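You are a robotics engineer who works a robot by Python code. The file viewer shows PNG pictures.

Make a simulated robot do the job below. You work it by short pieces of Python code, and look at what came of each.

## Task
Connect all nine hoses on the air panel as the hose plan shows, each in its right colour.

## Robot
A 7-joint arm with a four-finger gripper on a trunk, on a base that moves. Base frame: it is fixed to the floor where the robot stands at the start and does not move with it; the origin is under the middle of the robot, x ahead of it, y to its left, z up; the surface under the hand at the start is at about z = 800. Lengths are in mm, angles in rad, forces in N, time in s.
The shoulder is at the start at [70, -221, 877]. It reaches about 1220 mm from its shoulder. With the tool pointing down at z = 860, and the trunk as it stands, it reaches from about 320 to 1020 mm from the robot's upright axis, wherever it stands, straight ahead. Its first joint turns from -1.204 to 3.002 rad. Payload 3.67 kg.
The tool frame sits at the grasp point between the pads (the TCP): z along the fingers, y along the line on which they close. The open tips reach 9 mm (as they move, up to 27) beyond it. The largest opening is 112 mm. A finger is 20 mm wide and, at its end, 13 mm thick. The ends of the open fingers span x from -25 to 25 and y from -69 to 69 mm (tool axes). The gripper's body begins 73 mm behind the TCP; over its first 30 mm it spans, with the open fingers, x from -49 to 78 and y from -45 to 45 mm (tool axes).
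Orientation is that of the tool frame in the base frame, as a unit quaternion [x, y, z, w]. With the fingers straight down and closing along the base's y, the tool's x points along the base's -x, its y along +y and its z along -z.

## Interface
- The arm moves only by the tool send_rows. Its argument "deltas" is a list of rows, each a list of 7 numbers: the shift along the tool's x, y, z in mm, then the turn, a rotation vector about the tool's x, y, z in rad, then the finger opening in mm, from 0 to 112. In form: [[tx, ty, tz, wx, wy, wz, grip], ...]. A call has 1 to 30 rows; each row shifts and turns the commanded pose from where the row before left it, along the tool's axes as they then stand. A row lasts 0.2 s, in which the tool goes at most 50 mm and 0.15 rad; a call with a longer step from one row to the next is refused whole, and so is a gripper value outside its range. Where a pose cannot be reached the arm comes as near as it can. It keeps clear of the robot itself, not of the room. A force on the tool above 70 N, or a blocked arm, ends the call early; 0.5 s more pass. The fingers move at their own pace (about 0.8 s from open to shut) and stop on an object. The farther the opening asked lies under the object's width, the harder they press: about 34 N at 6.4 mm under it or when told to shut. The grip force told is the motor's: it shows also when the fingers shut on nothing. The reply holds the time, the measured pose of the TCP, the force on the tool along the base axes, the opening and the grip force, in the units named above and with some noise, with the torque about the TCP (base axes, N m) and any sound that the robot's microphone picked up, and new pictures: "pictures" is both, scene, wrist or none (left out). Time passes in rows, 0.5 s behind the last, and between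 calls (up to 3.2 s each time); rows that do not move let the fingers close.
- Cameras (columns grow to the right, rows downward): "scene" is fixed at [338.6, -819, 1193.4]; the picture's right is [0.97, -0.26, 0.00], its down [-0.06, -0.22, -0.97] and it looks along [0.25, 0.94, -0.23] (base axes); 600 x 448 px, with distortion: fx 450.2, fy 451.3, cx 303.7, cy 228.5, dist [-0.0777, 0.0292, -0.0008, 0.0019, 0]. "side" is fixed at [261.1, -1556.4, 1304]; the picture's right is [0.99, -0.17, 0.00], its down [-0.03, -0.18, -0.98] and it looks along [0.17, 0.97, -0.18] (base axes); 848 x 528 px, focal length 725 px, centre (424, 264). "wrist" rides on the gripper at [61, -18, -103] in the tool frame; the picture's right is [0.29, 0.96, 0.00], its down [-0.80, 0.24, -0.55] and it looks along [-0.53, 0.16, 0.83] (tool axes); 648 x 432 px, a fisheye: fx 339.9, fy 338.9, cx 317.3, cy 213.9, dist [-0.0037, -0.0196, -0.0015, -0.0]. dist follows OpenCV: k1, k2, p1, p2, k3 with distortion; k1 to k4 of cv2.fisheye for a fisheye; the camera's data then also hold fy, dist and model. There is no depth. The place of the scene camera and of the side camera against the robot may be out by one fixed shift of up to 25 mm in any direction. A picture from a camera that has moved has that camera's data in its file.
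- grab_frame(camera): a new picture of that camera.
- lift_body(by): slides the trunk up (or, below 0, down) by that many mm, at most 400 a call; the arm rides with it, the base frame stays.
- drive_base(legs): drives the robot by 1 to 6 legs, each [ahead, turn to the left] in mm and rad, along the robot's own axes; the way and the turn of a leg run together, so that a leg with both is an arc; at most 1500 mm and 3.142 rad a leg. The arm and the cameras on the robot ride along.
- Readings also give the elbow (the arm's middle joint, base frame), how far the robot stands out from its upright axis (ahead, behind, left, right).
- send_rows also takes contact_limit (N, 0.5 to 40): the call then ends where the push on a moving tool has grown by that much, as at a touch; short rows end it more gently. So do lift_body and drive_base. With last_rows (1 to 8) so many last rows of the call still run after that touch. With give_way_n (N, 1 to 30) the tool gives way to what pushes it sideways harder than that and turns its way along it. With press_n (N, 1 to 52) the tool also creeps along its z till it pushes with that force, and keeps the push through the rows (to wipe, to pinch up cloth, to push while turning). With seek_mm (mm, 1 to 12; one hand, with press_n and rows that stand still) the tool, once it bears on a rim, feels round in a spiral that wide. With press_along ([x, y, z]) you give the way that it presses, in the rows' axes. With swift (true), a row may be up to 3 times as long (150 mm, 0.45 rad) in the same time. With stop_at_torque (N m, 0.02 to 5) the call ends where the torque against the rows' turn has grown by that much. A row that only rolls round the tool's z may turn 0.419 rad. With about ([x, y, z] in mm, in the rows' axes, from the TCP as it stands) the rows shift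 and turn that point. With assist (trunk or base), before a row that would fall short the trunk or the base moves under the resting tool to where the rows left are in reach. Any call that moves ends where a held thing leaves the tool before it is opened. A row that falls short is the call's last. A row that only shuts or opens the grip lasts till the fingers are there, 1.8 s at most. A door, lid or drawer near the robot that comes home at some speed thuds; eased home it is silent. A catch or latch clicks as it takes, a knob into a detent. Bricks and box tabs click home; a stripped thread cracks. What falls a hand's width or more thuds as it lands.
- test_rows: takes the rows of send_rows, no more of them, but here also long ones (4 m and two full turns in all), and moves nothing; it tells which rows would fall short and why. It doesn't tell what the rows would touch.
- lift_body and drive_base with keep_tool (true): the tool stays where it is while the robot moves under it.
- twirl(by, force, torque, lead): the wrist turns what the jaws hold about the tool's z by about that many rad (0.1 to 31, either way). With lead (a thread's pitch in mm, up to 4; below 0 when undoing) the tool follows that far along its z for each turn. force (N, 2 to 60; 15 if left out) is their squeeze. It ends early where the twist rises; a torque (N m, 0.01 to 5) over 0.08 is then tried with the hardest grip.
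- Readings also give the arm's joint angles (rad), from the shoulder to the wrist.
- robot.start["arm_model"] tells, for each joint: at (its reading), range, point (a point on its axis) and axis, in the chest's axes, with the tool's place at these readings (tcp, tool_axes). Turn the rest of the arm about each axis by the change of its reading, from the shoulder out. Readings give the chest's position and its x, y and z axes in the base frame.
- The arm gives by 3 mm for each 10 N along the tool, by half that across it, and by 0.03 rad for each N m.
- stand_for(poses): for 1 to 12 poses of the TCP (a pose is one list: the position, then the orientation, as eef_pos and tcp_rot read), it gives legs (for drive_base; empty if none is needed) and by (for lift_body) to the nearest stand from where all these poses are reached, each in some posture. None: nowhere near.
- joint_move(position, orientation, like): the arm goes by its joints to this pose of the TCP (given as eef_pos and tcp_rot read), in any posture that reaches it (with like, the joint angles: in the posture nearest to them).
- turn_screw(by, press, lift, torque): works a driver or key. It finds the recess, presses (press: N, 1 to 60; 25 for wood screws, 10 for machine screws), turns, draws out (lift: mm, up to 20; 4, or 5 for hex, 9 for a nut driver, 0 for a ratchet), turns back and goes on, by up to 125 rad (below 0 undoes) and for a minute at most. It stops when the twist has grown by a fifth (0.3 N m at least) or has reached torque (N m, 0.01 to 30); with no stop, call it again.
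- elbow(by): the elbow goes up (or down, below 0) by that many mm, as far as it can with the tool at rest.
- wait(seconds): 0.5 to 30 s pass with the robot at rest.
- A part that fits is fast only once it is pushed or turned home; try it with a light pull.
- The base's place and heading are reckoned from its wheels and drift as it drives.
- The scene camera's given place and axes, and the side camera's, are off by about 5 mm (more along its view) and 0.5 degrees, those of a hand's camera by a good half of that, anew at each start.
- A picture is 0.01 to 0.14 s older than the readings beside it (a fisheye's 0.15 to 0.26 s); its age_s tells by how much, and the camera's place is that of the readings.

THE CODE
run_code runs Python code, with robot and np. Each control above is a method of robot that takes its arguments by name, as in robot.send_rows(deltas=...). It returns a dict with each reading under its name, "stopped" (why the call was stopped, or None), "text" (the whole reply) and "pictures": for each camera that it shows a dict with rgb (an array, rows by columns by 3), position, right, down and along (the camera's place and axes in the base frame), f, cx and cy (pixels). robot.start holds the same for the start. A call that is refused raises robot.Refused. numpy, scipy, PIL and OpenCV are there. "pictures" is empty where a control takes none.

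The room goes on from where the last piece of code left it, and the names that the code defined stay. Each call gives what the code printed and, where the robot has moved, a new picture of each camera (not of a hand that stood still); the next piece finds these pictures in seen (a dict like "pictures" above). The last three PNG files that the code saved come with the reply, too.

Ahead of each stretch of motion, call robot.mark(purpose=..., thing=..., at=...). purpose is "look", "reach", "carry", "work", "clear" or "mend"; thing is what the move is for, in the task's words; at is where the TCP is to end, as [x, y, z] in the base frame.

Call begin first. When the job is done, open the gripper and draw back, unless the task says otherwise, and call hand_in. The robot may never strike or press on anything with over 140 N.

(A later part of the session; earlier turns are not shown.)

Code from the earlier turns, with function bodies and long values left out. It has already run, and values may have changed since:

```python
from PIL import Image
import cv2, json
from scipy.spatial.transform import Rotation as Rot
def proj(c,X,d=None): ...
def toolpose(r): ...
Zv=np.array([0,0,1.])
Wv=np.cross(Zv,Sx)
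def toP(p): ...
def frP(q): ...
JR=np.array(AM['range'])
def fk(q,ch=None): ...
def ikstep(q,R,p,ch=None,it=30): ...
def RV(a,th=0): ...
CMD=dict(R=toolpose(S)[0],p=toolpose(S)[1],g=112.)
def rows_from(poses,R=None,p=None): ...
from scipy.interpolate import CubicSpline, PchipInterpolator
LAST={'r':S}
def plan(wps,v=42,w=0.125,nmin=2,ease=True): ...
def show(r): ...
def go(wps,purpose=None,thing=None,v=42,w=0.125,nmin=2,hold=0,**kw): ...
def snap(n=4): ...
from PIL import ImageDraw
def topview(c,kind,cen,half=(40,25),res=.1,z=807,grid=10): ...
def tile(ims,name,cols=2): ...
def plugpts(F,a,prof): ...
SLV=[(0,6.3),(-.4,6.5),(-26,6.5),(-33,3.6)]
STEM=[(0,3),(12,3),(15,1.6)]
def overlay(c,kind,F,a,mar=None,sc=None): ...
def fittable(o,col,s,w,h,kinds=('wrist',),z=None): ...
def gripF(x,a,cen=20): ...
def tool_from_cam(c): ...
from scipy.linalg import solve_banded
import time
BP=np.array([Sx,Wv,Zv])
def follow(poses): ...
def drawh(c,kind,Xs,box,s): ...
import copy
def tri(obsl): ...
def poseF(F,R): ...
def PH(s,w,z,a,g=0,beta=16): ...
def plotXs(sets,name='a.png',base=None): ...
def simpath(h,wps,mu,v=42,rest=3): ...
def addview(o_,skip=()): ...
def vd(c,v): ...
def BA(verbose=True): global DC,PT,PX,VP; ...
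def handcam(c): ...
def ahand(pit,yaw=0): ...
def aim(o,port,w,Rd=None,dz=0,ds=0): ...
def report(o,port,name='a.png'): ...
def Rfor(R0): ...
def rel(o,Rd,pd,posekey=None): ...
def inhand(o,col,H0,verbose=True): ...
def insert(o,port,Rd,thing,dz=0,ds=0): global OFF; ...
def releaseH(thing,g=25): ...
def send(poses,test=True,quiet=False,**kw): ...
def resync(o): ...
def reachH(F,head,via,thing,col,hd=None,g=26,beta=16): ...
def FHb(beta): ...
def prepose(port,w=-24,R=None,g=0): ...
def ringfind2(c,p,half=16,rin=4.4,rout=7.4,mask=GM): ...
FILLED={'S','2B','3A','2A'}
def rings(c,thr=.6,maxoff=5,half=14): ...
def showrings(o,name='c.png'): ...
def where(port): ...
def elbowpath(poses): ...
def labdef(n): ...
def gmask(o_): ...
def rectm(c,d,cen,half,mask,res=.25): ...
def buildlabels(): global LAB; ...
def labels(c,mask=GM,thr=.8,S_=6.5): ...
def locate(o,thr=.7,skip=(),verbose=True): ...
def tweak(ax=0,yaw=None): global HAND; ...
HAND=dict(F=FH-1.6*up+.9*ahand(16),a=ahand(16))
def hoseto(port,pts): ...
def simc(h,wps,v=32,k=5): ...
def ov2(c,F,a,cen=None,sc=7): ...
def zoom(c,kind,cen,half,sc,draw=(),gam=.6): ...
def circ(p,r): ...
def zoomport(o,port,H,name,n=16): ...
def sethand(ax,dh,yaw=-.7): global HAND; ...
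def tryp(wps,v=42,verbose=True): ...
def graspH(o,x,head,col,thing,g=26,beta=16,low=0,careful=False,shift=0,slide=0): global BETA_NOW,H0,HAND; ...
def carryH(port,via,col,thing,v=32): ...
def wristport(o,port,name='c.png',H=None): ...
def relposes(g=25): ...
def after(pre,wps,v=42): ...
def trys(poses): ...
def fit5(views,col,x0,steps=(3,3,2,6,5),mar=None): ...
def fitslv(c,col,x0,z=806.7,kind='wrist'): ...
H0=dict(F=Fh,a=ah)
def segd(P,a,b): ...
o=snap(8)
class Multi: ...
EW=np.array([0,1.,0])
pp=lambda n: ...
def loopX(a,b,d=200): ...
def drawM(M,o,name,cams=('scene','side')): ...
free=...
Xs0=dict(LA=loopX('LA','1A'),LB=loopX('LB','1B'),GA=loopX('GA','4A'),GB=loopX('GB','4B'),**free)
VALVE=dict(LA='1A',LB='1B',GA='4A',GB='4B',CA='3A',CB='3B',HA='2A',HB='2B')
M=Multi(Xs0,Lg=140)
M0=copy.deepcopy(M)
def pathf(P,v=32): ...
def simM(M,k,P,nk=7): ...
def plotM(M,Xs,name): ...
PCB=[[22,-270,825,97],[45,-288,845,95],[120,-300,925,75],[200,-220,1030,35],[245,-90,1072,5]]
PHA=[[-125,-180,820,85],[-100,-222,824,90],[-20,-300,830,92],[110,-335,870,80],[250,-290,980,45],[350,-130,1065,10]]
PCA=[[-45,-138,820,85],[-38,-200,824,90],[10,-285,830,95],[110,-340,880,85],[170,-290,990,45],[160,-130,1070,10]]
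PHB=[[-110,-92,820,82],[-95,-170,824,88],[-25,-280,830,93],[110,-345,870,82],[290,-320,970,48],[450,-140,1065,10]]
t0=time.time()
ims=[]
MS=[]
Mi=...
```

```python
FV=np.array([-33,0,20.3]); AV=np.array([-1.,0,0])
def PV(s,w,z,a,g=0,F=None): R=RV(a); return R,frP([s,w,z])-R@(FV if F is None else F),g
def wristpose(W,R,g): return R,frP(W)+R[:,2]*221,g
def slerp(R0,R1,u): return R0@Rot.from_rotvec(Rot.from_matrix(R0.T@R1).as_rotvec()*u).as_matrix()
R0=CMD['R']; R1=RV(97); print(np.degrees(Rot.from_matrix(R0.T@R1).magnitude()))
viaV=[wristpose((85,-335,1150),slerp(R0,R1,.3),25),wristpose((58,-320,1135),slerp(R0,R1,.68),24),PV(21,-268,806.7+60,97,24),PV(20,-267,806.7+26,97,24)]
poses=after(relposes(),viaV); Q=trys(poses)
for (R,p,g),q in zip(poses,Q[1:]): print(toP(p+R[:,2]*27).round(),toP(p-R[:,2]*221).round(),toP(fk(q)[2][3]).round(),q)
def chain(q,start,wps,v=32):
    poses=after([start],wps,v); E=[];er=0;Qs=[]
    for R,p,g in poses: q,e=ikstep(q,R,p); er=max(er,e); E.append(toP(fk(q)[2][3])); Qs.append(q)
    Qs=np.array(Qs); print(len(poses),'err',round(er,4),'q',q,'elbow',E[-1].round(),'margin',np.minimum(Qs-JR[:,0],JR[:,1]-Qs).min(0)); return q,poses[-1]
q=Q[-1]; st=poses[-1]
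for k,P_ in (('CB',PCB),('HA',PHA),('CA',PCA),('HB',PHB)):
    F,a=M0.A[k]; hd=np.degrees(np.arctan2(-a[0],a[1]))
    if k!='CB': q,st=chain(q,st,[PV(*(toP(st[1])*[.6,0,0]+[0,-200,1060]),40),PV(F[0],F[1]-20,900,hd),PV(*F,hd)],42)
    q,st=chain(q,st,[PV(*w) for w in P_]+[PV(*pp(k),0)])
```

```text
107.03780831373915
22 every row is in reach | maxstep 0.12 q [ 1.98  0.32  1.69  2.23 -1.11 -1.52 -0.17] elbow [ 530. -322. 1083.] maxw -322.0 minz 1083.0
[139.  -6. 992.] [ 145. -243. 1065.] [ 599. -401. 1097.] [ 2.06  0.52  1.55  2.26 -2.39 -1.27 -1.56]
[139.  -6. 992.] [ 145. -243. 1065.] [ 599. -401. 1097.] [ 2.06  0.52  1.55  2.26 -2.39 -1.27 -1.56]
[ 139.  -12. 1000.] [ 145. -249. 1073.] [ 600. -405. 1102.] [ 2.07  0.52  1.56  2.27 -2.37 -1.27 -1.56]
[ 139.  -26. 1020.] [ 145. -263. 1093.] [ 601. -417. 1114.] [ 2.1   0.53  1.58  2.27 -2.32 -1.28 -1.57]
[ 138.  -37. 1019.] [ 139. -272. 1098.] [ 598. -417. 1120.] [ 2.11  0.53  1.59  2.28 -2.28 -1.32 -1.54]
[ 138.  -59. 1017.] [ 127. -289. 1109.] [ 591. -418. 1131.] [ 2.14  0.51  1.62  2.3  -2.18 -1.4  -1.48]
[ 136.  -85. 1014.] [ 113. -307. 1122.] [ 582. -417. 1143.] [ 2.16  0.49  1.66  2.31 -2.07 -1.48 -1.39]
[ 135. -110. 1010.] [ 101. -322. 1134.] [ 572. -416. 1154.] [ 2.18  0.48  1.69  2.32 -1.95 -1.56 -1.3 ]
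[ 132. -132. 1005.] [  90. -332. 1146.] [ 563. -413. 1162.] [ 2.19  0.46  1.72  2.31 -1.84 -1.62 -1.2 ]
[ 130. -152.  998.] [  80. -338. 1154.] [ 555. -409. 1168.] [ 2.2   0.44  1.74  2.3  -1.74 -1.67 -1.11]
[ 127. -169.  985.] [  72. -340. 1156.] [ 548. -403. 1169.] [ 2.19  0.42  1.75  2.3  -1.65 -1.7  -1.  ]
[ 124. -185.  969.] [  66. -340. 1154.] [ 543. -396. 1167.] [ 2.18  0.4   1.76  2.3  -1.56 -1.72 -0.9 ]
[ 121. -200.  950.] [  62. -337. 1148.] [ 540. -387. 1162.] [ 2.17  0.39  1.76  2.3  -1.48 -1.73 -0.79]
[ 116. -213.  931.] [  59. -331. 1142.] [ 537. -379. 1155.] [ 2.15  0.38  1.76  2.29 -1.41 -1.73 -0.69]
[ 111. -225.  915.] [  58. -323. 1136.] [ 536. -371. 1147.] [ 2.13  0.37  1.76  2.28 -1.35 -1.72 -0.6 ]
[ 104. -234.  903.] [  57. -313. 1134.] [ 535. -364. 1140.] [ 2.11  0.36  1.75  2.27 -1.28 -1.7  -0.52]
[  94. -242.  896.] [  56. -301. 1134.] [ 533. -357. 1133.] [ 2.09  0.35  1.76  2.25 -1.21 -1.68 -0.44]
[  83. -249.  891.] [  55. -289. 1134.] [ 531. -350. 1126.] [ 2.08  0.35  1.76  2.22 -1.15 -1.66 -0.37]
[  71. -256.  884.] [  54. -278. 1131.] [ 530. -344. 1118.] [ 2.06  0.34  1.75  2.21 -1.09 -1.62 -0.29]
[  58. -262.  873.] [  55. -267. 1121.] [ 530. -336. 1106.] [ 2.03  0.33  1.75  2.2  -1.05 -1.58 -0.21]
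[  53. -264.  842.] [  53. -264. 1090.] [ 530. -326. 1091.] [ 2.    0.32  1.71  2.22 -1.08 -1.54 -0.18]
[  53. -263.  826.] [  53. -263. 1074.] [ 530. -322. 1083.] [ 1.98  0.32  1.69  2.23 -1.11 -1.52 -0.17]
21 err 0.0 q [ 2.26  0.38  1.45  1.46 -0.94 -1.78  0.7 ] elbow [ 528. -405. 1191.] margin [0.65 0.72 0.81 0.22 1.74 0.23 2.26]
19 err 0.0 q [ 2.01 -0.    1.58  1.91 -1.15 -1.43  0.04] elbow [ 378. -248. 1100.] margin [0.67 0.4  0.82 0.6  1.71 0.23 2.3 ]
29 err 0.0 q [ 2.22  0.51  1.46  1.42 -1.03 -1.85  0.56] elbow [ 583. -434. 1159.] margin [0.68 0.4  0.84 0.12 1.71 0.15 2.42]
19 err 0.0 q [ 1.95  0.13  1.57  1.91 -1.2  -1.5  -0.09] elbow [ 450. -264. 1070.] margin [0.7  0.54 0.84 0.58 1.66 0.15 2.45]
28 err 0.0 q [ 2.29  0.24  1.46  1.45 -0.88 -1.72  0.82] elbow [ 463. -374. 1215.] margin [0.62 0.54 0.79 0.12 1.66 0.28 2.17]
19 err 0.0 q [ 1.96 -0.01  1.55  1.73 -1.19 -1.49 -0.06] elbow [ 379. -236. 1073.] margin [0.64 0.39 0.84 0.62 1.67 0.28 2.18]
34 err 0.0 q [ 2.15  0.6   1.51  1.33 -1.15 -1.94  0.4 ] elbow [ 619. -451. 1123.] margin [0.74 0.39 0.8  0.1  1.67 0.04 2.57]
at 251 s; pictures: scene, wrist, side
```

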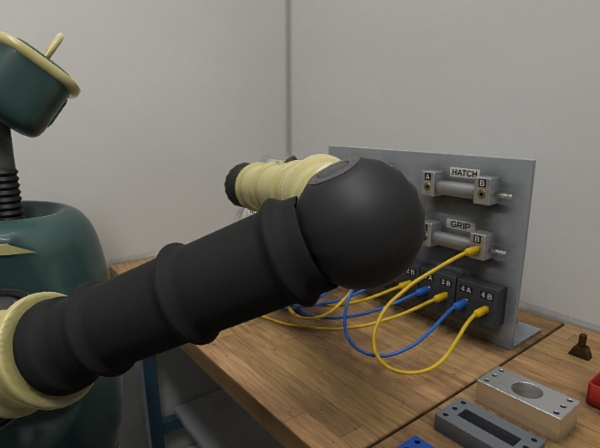

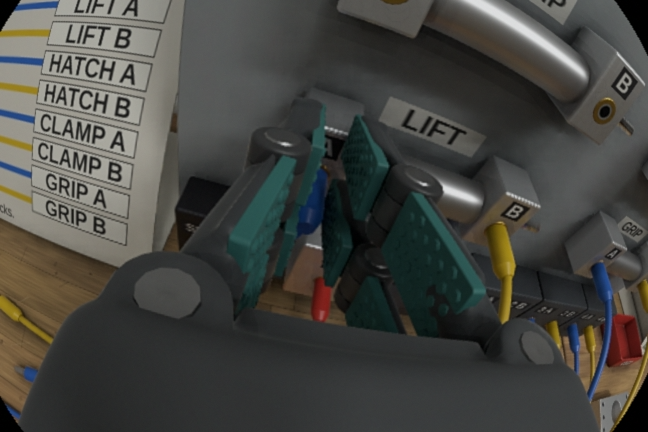

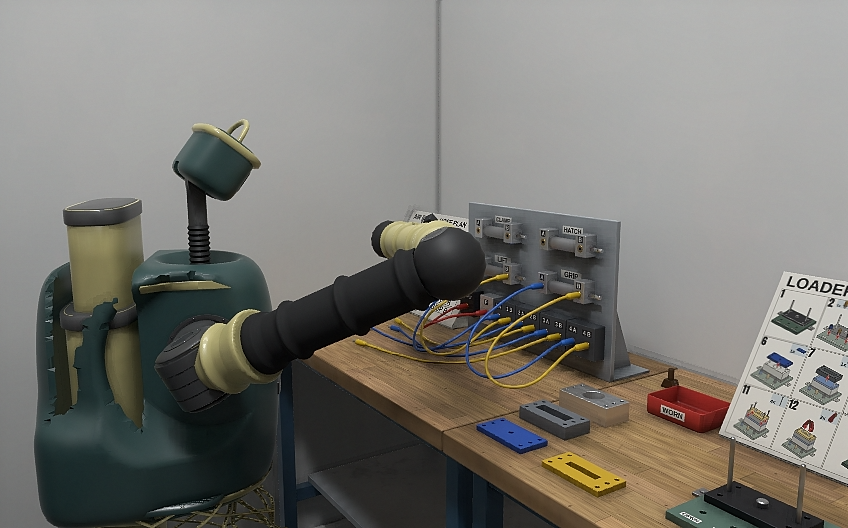

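```python
viaV=[wristpose((70,-335,1160),slerp(R0,R1,.3),25),wristpose((38,-322,1145),slerp(R0,R1,.68),24),PV(19,-269,806.7+62,97,24),PV(20,-267,806.7+26,97,24)]
poses=after(relposes(),viaV); Q=trys(poses)
assert 'every row is in reach' in robot.test_rows(deltas=rows_from(poses))['text']
releaseH('third blue hose')
r=go(viaV,'reach','third yellow hose (3B), loose end',hold=1)
o=snap(); x,ims=fittable(o,'Y',20,-267,97,kinds=('wrist','scene','side')); tile(ims,'d.png',3)
topview(o['wrist'],'wrist',(40,-262),(85,45),.11,805).save('e.png'); print(toP(np.array(r['elbow'])))
```

```text
22 every row is in reach | maxstep 0.12 q [ 1.98  0.32  1.69  2.23 -1.11 -1.53 -0.17] elbow [ 530. -321. 1082.] maxw -321.0 minz 1082.0
P [  52.38 -262.58  851.9 ] err [-0.37  0.39 -1.1 ] rot mrad [ 1. -4.  1.] F [0.76 0.76 0.3 ] gap 24.8 0.1 | q [ 2.05  0.32  1.63  2.23 -1.09 -1.47 -0.2 ] stopped: None
   > joints allow a turn about the tool's z of: [4.014, -2.967]
plug [  21.44 -264.67  103.4 ]
[ 526.82 -334.98 1108.4 ]
at 257 s; pictures: scene, wrist, side, d.png, e.png
```

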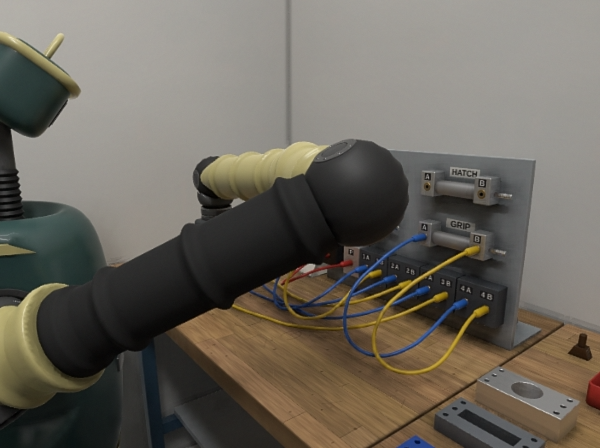

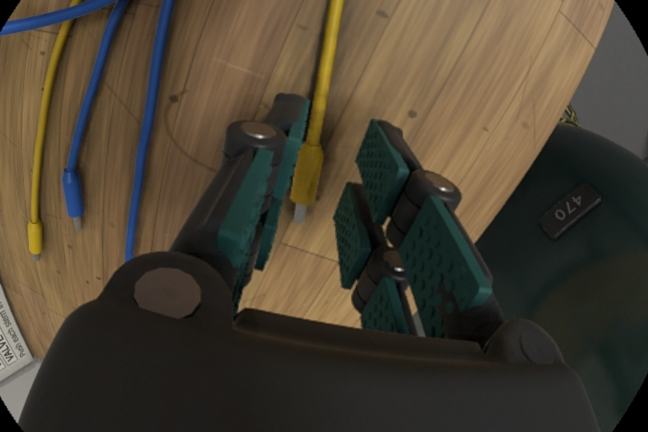

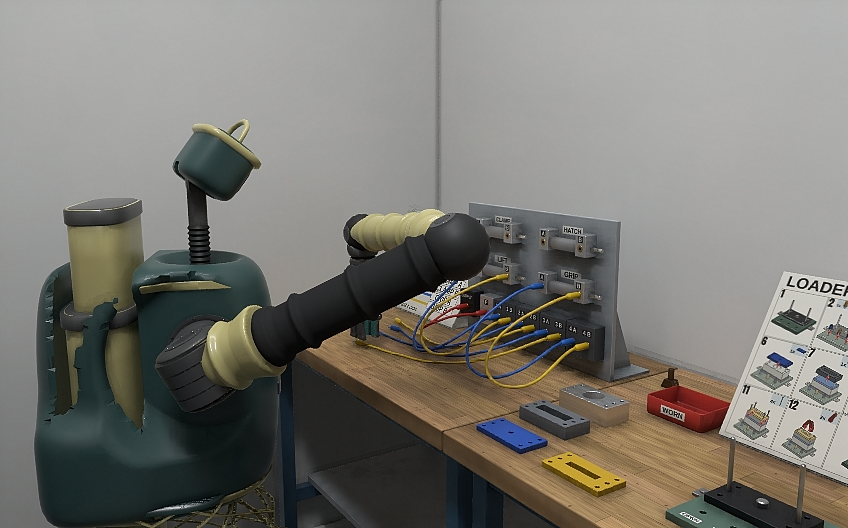

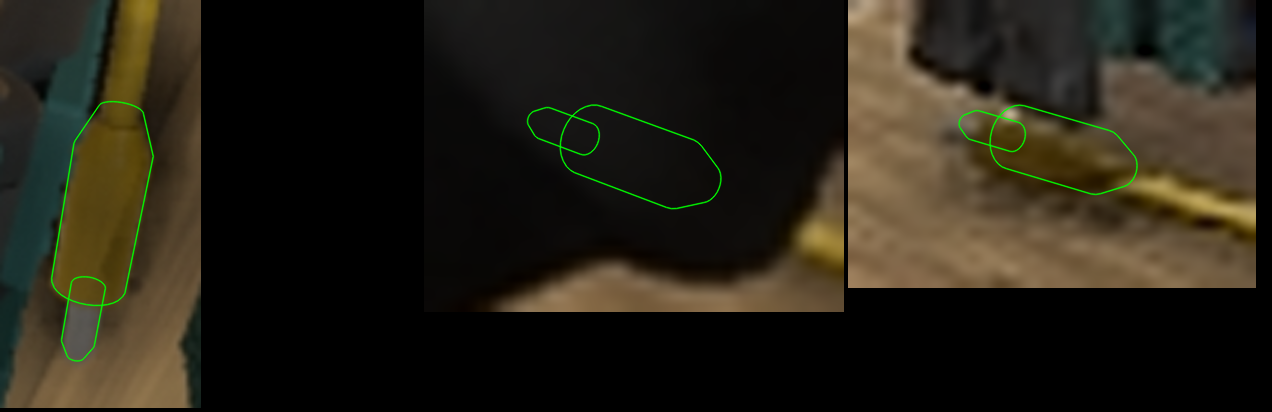

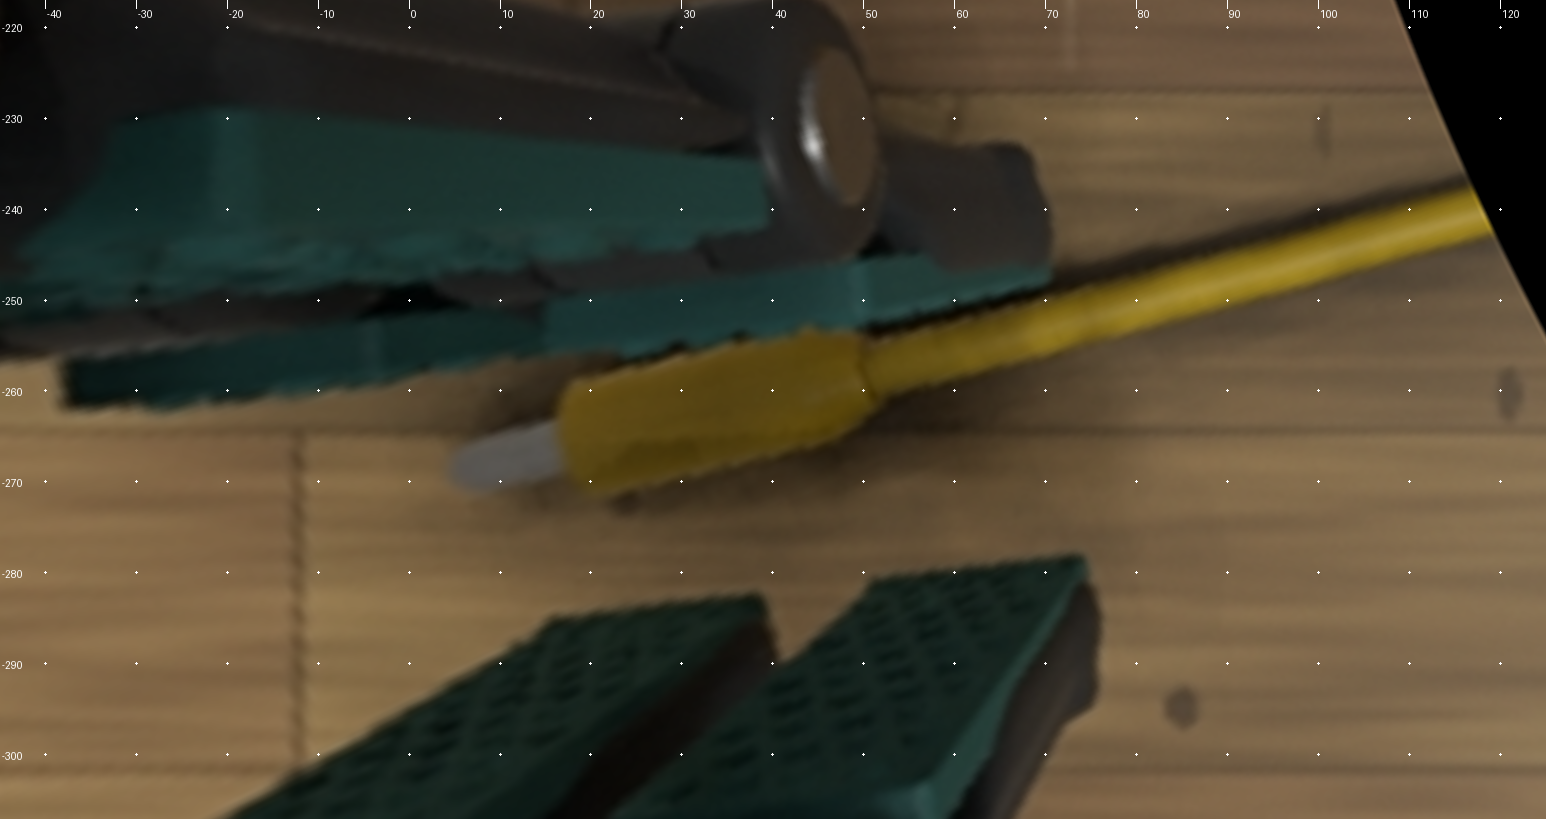

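```python
robot.mark(purpose='reach',thing='third yellow hose (3B), loose end',at=[float(v) for v in CMD['p']])
r=robot.elbow(by=180); LAST['r']=r; show(r); print(toP(np.array(r['elbow'])))
o=snap(); x,ims=fittable(o,'Y',*x,kinds=('wrist',)); tile(ims,'d.png',3); print(toP(tool_from_cam(o['wrist'])[1]))
```

```text
P [  52.94 -262.28  851.7 ] err [ 0.19  0.7  -1.3 ] rot mrad [ 2. -3.  1.] F [0.67 0.04 0.6 ] gap 24.8 0.1 | q [ 2.53  0.25  1.21  2.23 -0.79 -1.06 -0.51] stopped: None
[ 437.66 -453.16 1289.7 ]
plug [  20.83 -265.53  103.58]
[  53.22 -261.6   854.85]
at 259 s; pictures: scene, wrist, side, d.png
```

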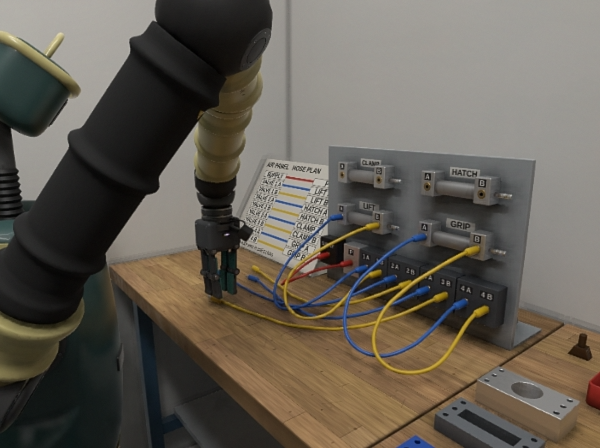

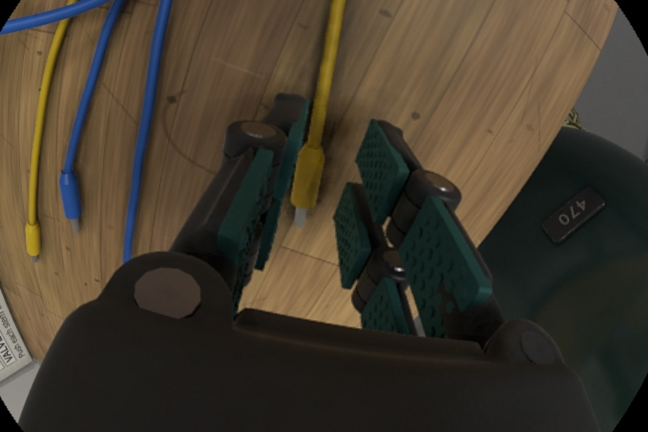

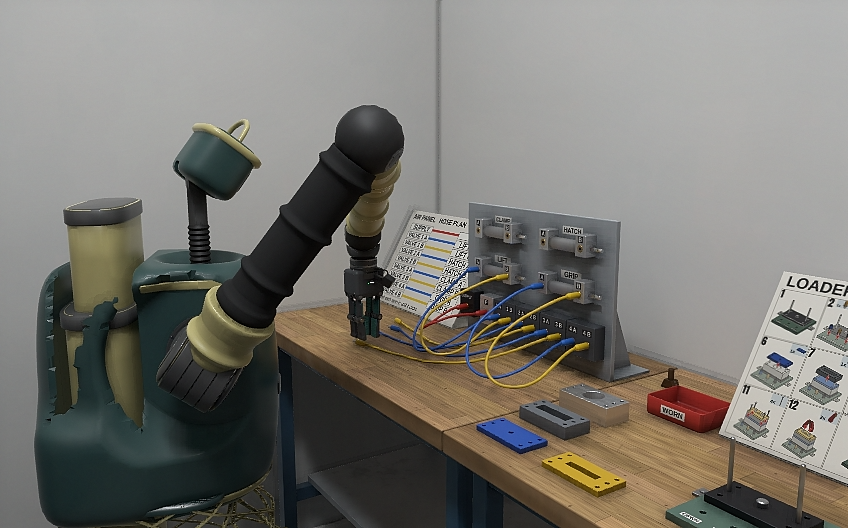

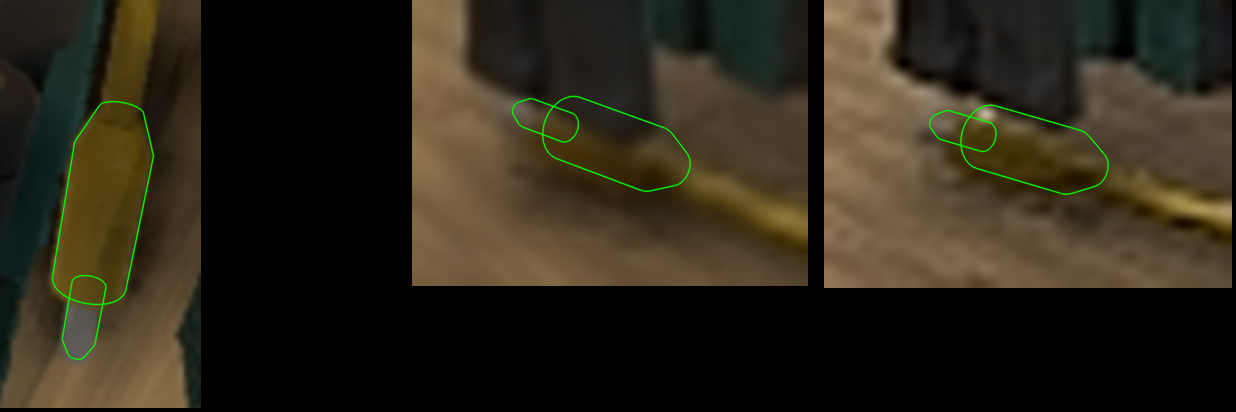

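```python
def ovV(c,F,a,sc=7):
    ch=handcam(c); lo=np.array([270,160]); im=cv2.resize(c['rgb'][160:280,270:345],None,fx=sc,fy=sc,interpolation=cv2.INTER_CUBIC)
    im=np.clip((im/255.)**.7*255,0,255).astype(np.uint8)
    for prof in (SLV,STEM):
        q=((proj(ch,plugpts(F,a,prof),DC['wrist'])-lo+.5)*sc-.5)*16; cv2.polylines(im,[cv2.convexHull(q.astype(np.int32))],True,(0,255,0),1,cv2.LINE_AA,4)
    return Image.fromarray(im)
def graspV(o,x,col,thing,g=24,low=0,head=None,shift=0):
    global HAND,H0
    zc=tool_from_cam(o['wrist'])[1][2]; zb=(zc+o['r']['eef_pos'][2]*2+CMD['p'][2])/4; zt=806.7+zc-zb
    x,_=fittable(o,col,*x,z=zt); head=x[2] if head is None else head
    Fg=gripF(x,head); Rd=RV(head); pd=frP([Fg[0],Fg[1],zt])-Rd@FV
    R,p=rel(o,Rd,pd-Zv*low+Rd[:,1]*shift); print('delta',BP@(p-CMD['p']))
    robot.mark(purpose='reach',thing=thing,at=list(p))
    poses=plan([(R,p+Zv*16,g)],v=12,w=.07,nmin=1,ease=False)+[(R,p+Zv*8,g),(R,p+Zv*3.5,g),(R,p+Zv*1.2,g),(R,p,g)]
    r=send(poses,contact_limit=7)
    if r['stopped'] and r['eef_pos'][2]>829: print('BLOCKED'); return snap()
    r=send([(R,CMD['p'],0)]*2); o2=snap(); R2,p2=tool_from_cam(o2['wrist']); print('cam z',p2[2])
    H0=dict(F=FV.copy(),a=AV.copy()); HAND=dict(H0)
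    tile([ovV(o2['wrist'],FV,AV)]+[overlay(o2[k],k,p2+R2@FV,R2@AV,14,12) for k in ('scene','side')],'c.png',3)
    assert 11.5<r['finger_gap']<14.5
    CMD['R'],CMD['p']=toolpose(r); return o2
o=graspV(o,x,'Y','third yellow hose (3B), loose end')
```

```text
plug [  21.77 -265.04  103.45]
delta [  0.65   4.1  -25.83]
P [  53.96 -260.65  828.4 ] err [ 0.56 -1.77  1.23] rot mrad [ 6. -2. -3.] F [ 0.04  0.85 -0.8 ] gap 24.8 0.1 | q [ 2.48  0.24  1.2   2.24 -0.84 -1.03 -0.59] stopped: None
   > joints allow a turn about the tool's z of: [4.189, -2.793]
P [  54.18 -260.63  828.3 ] err [ 0.78 -1.75  1.13] rot mrad [ 6. -2. -3.] F [ 0.04  0.09 -0.9 ] gap 12.7 33.8 | q [ 2.48  0.24  1.2   2.24 -0.84 -1.03 -0.59] stopped: None
   > mean force: [-0.36, 0.03, -0.06]
   > joints allow a turn about the tool's z of: [4.189, -2.793]
cam z 828.7339231074412
at 261 s; pictures: scene, wrist, side, c.png
```

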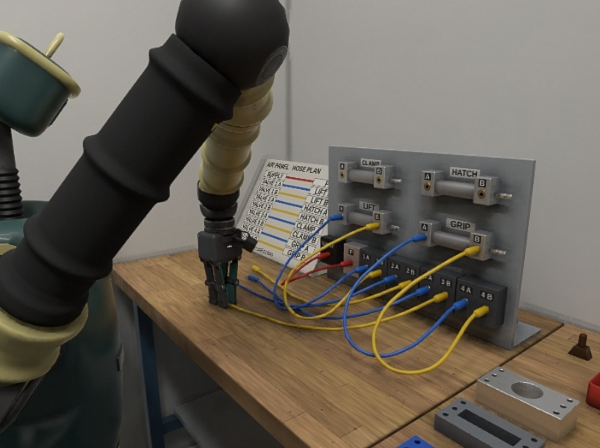

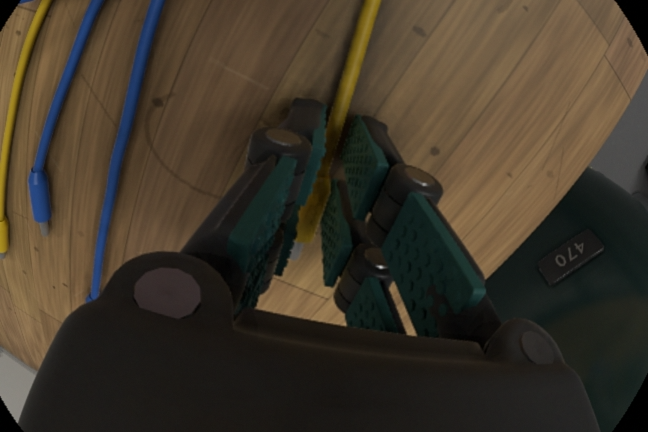

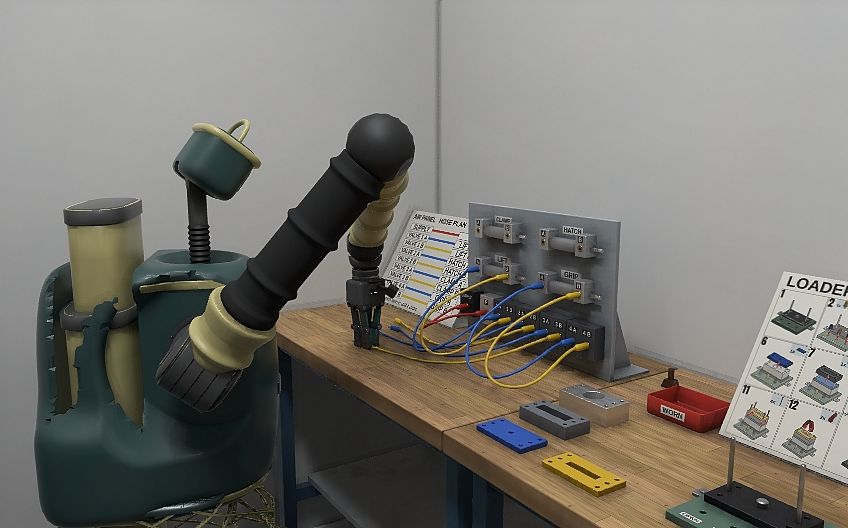

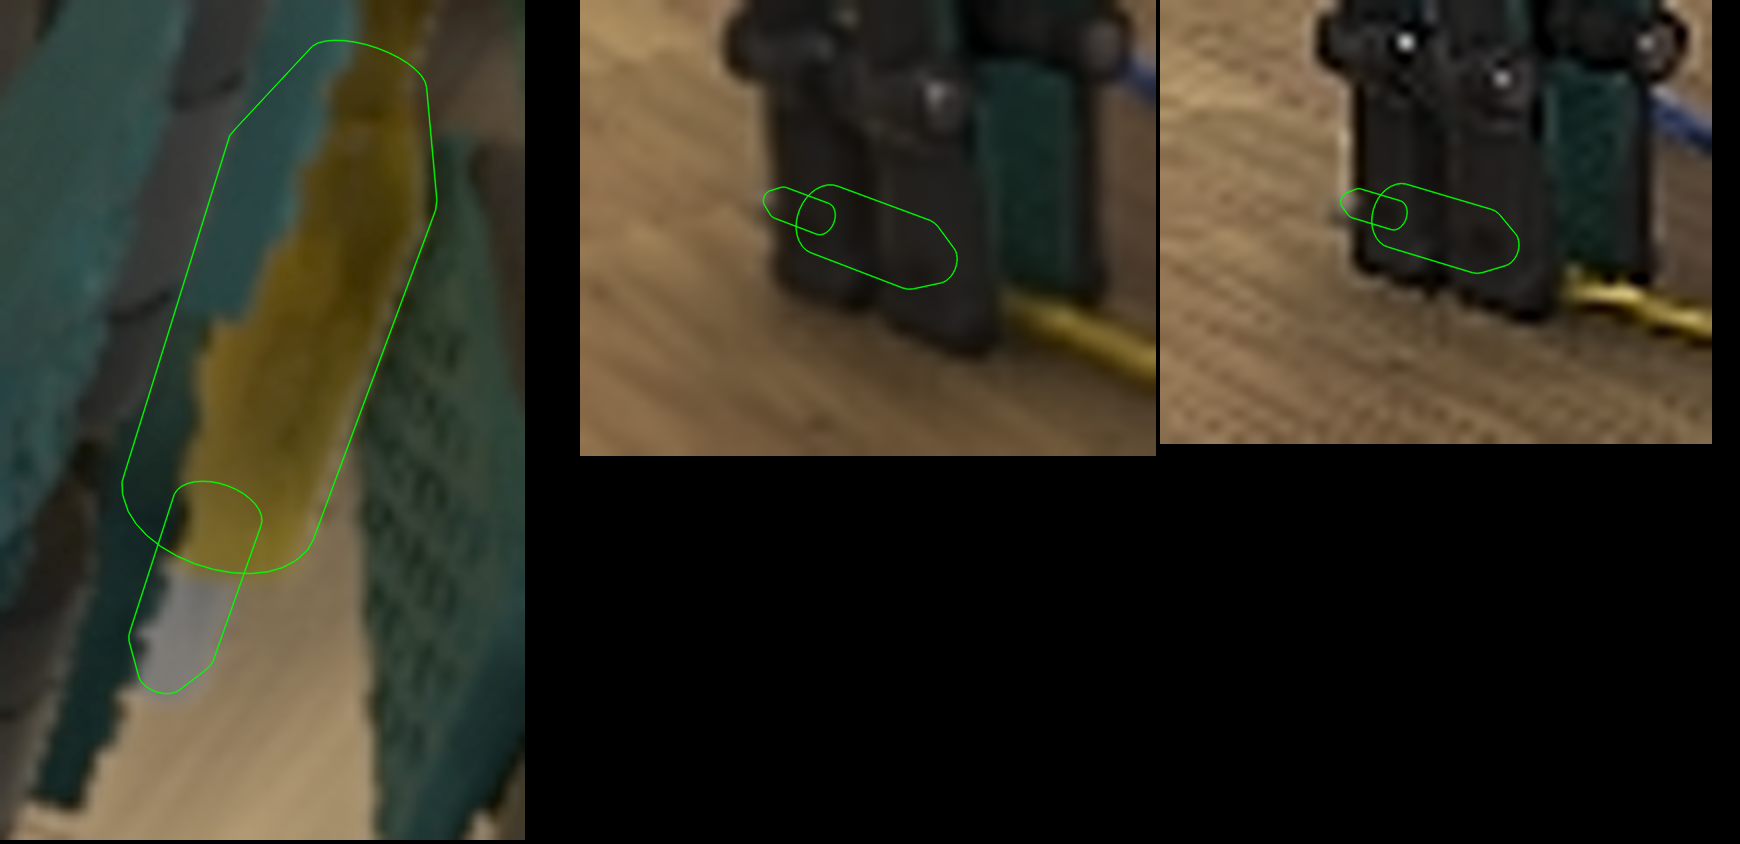

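```python
HAND=dict(F=np.array([-34.4,0,21.2]),a=AV.copy()); OFF=np.zeros(3)
def carryV(port,P,thing,v=32):
    wps=[PV(*w,F=HAND['F']) for w in P]+[prepose(port,R=Rfor(RV(0)))]
    Q=trys(plan(wps,v=v))
    r=go(wps,'carry',thing,v=v,w=.125,hold=1)
    o=snap(6); locate(o); R,p=o['pose']; F,a=p+R@HAND['F'],R@HAND['a']; print('plug-port',toP(F)-toP(PT[port]),'axis deg',np.degrees(BP@a)[[0,2]])
    zoomport(o,port,HAND,'a.png'); wristport(o,port,'d.png'); return o
o=carryV('CB',[[22,-268,826,103],[45,-288,848,97],[120,-300,925,75],[200,-220,1030,35],[245,-90,1072,5]],'third yellow hose (3B), loose end to CLAMP B')
```

```text
20 every row is in reach | maxstep 0.08 q [ 2.71  0.21  0.78  1.52 -0.44 -1.46  0.35] elbow [ 399. -511. 1335.] maxw -439.0 minz 1278.0
P [ 249.79  -53.2  1090.  ] err [ 0.58  3.14 -0.53] rot mrad [-6. -7.  6.] F [ 0.28 -0.12  0.2 ] gap 12.7 33.9 | q [ 2.61  0.29  0.96  1.51 -0.59 -1.53  0.47] stopped: None
   > joints allow a turn about the tool's z of: [3.142, -3.84]
locate rings ['HA'] labels ['HA', 'GA'] off [-2.19 -1.62 -0.73] [-0.51  0.58  0.14] cost 2.3
plug-port [ -1.2  -20.63  -0.92] axis deg [-0.32 -0.02]
at 266 s; pictures: scene, wrist, side, a.png, d.png
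```

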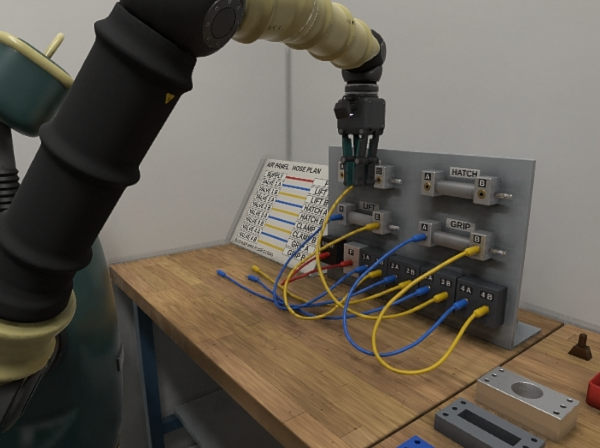

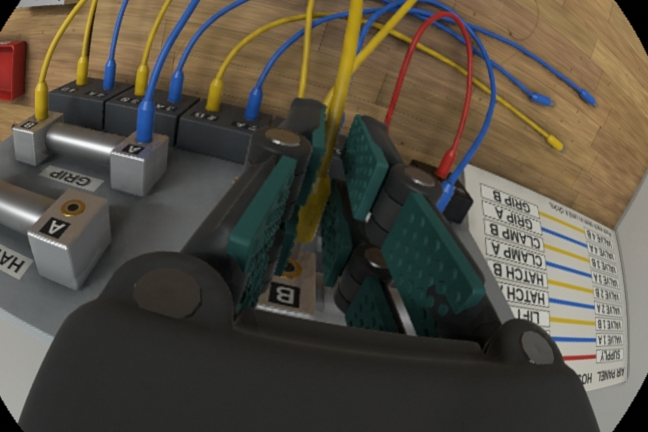

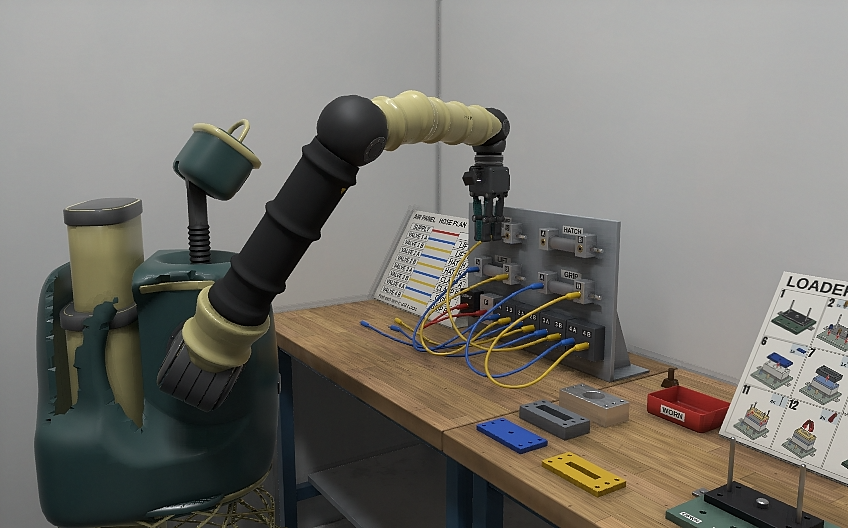

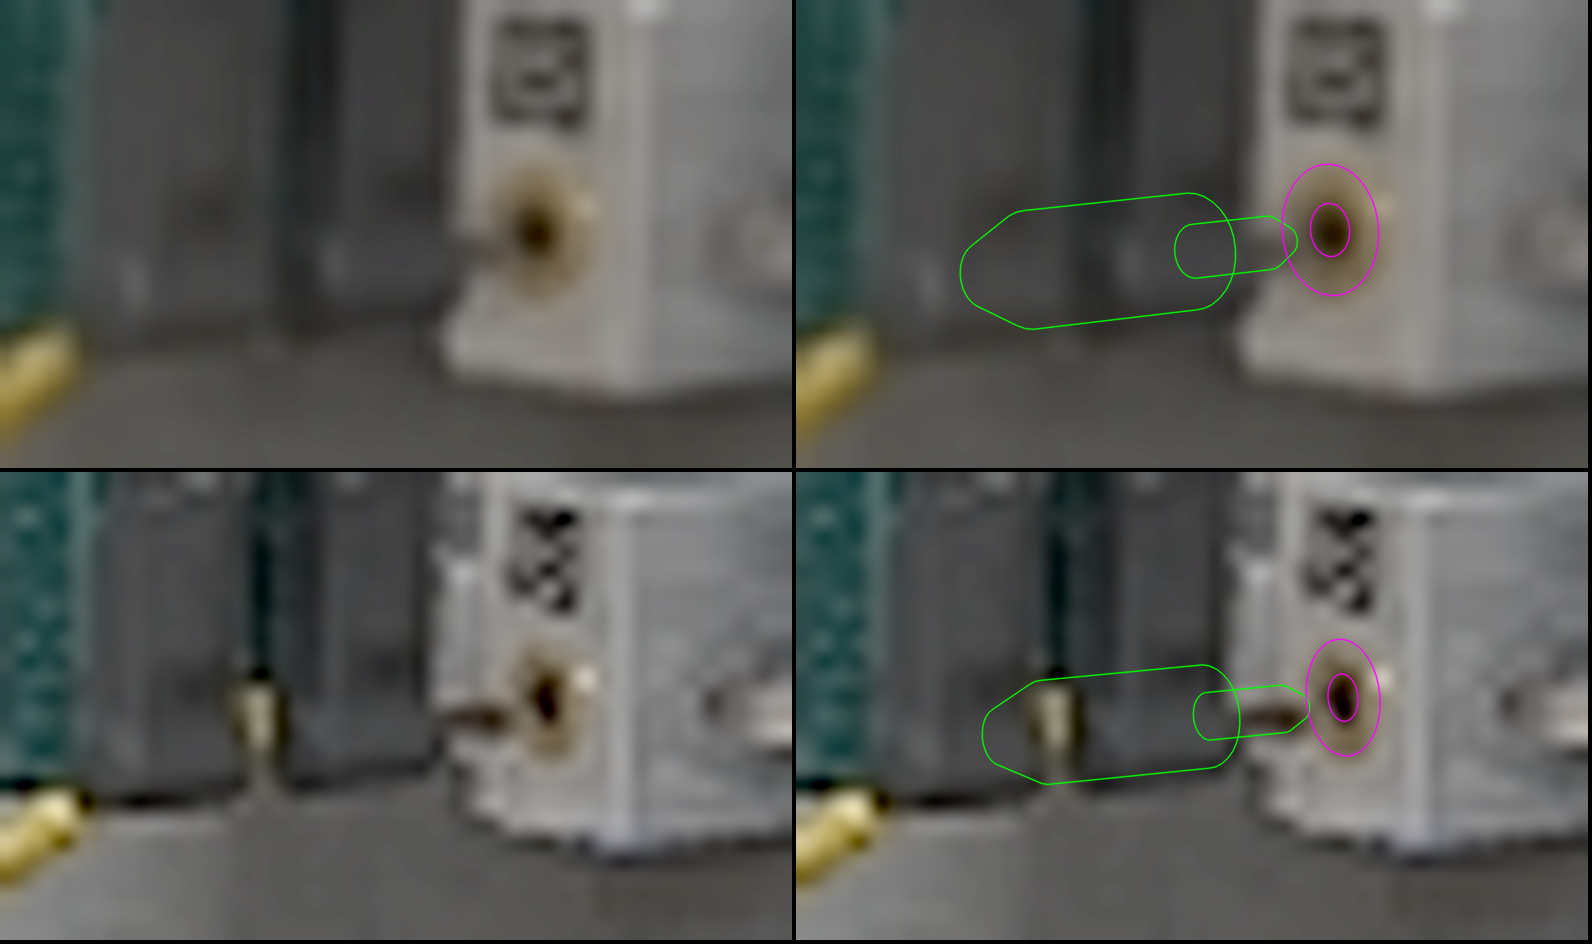

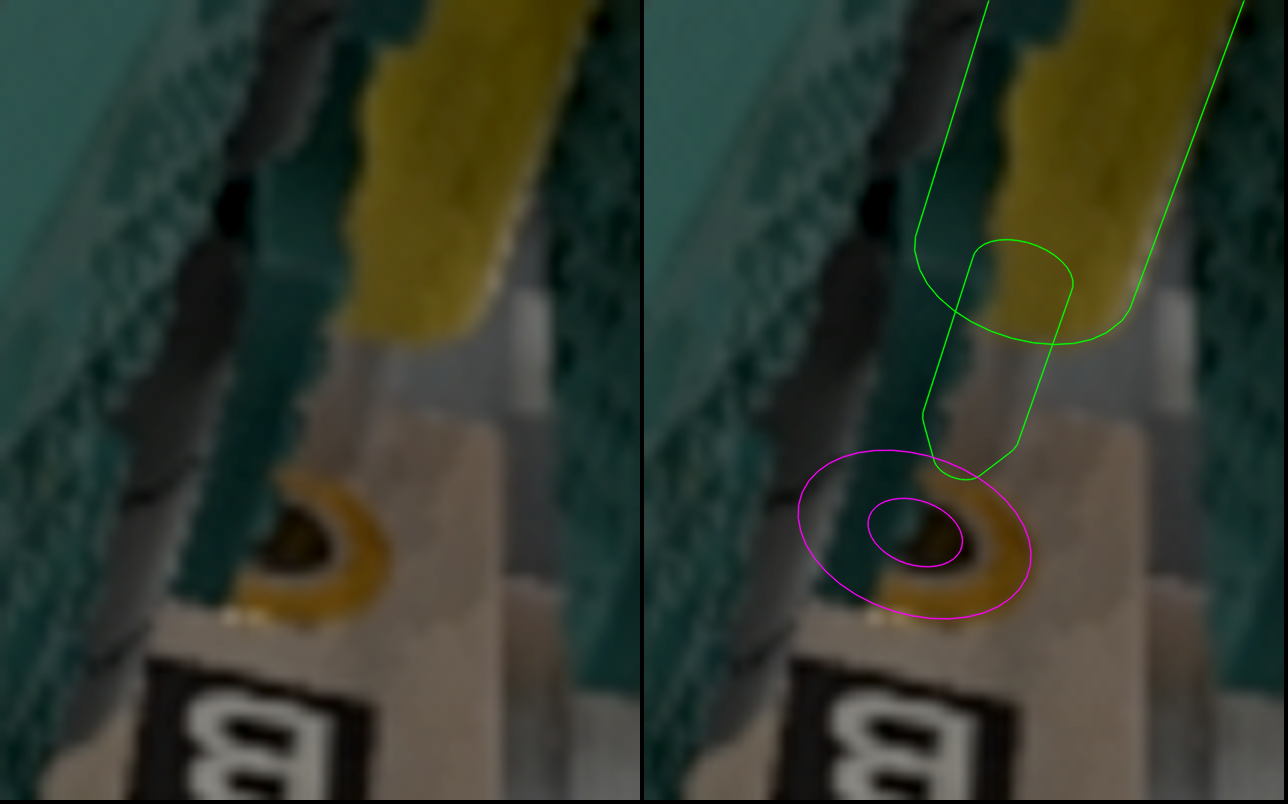

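```python
resync(o); ok=insert(o,'CB',Rfor(RV(0)),'third yellow hose into CLAMP B',dz=0,ds=-.2); print(ok)
o=snap(8)
topview(o['scene'],'scene',(0,-170),(330,170),.45,804,50).save('a.png')
```

```text
P [ 249.37  -41.62 1092.6 ] err [ 0.37 -2.28  2.07] rot mrad [-9.  8. -4.] F [-0.05 -4.22  1.1 ] gap 12.7 33.9 | q [ 2.59  0.27  0.95  1.48 -0.58 -1.54  0.46] stopped: None
   > joints allow a turn about the tool's z of: [3.142, -3.84]
  at [ -0.07 -10.     0.6 ]
P [ 249.03  -31.92 1092.5 ] err [ 0.15 -1.89 -0.03] rot mrad [-12.   2.  -4.] F [ 0.49 -6.29 -0.1 ] gap 12.7 33.9 | q [ 2.58  0.26  0.95  1.45 -0.58 -1.55  0.45] stopped: stopped in row 6: the force on the tool changed by as much as was asked; the commanded pose now lies on the row's line, as far along as the tool got
   > joints allow a turn about the tool's z of: [3.142, -3.84]
   > heard: snap
   > stopped in row 6: the force on the tool changed by as much as was asked; the commanded pose now lies on the row's line, as far along as the tool got
  at [0.06 0.22 0.47]
True
at 270 s; pictures: scene, wrist, side, a.png
```

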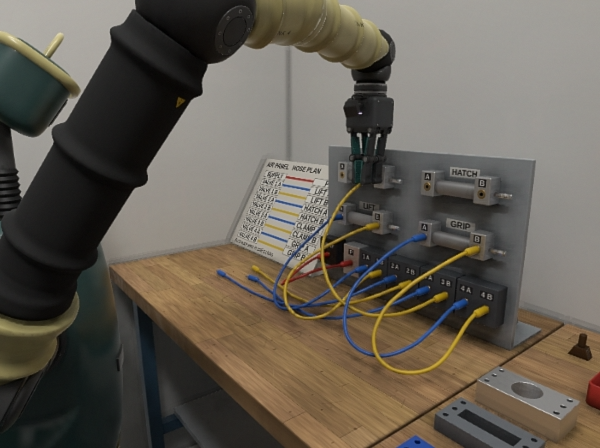

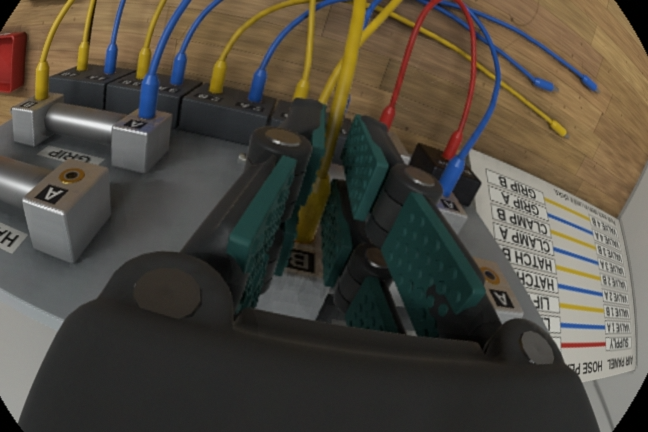

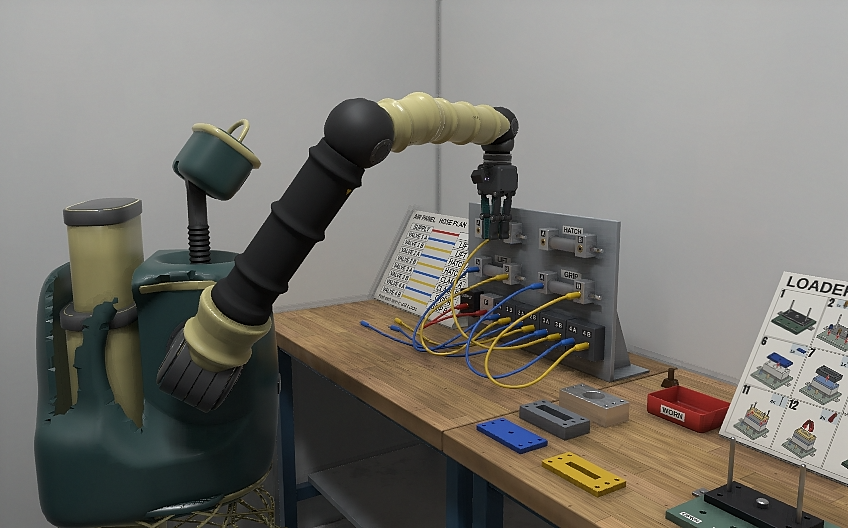

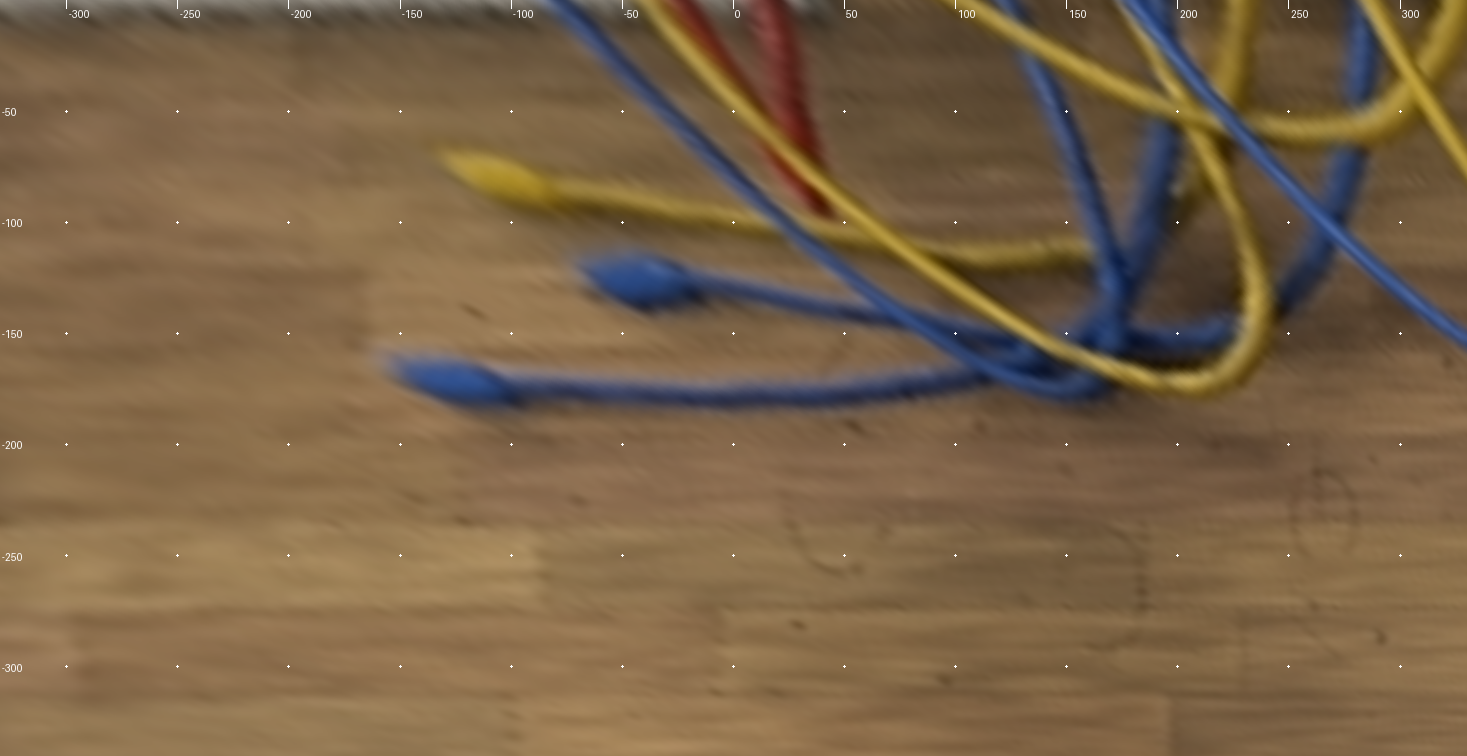

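```python
FILLED.add('CB')
xB2,_=fittable(o,'B',-132,-170,85,kinds=('scene','side'))
def relV(g=24):
    R=CMD['R']; f=-(np.array(LAST['r']['force'])@Wv); p=CMD['p']-Wv*max(0,f*.3)
    return [(R,p,0),(R,p,g),(R,p-Wv*3+Zv*8,g),(R,p-Wv*14+Zv*26,g)]
def reachV(via,x,col,thing,prev,g=24):
    wps=via+[PV(x[0],x[1],806.7+26,x[2],g)]; pre=relV(); poses=after(pre,wps); trys(poses)
    assert 'every row is in reach' in robot.test_rows(deltas=rows_from(poses)[:30])['text']
    robot.mark(purpose='clear',thing=prev,at=list(pre[-1][1])); send(pre,quiet=True)
    r=go(wps,'reach',thing,hold=1); o=snap(); x,ims=fittable(o,col,*x,kinds=('wrist',)); tile(ims,'d.png',3)
    topview(o['wrist'],'wrist',(x[0]+30,x[1]),(85,45),.11,805).save('e.png'); print(toP(np.array(r['elbow']))); return o,x
o,x=reachV([PV(150,-75,1095,22,24),PV(-20,-135,1000,62,24),PV(xB2[0]+12,xB2[1],885,xB2[2]-2,24)],xB2,'B','second blue hose (2A), loose end','third yellow hose')
```

```text
plug [-123.2  -178.02   85.63]
20 every row is in reach | maxstep 0.06 q [ 2.38 -0.02  1.33  1.91 -0.82 -1.15 -0.23] elbow [ 328. -342. 1248.] maxw -342.0 minz 1248.0
P [ -91.32 -178.8   853.6 ] err [-1.03  1.74  0.6 ] rot mrad [-4.  2. -3.] F [ 0.63 -0.05  0.4 ] gap 23.7 0.1 | q [ 2.38 -0.03  1.33  1.9  -0.81 -1.15 -0.24] stopped: None
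   > joints allow a turn about the tool's z of: [2.269, -3.142]
plug [-131.06 -171.33   86.6 ]
[ 329.03 -340.68 1247.2 ]
at 275 s; pictures: scene, wrist, side, d.png, e.png
```

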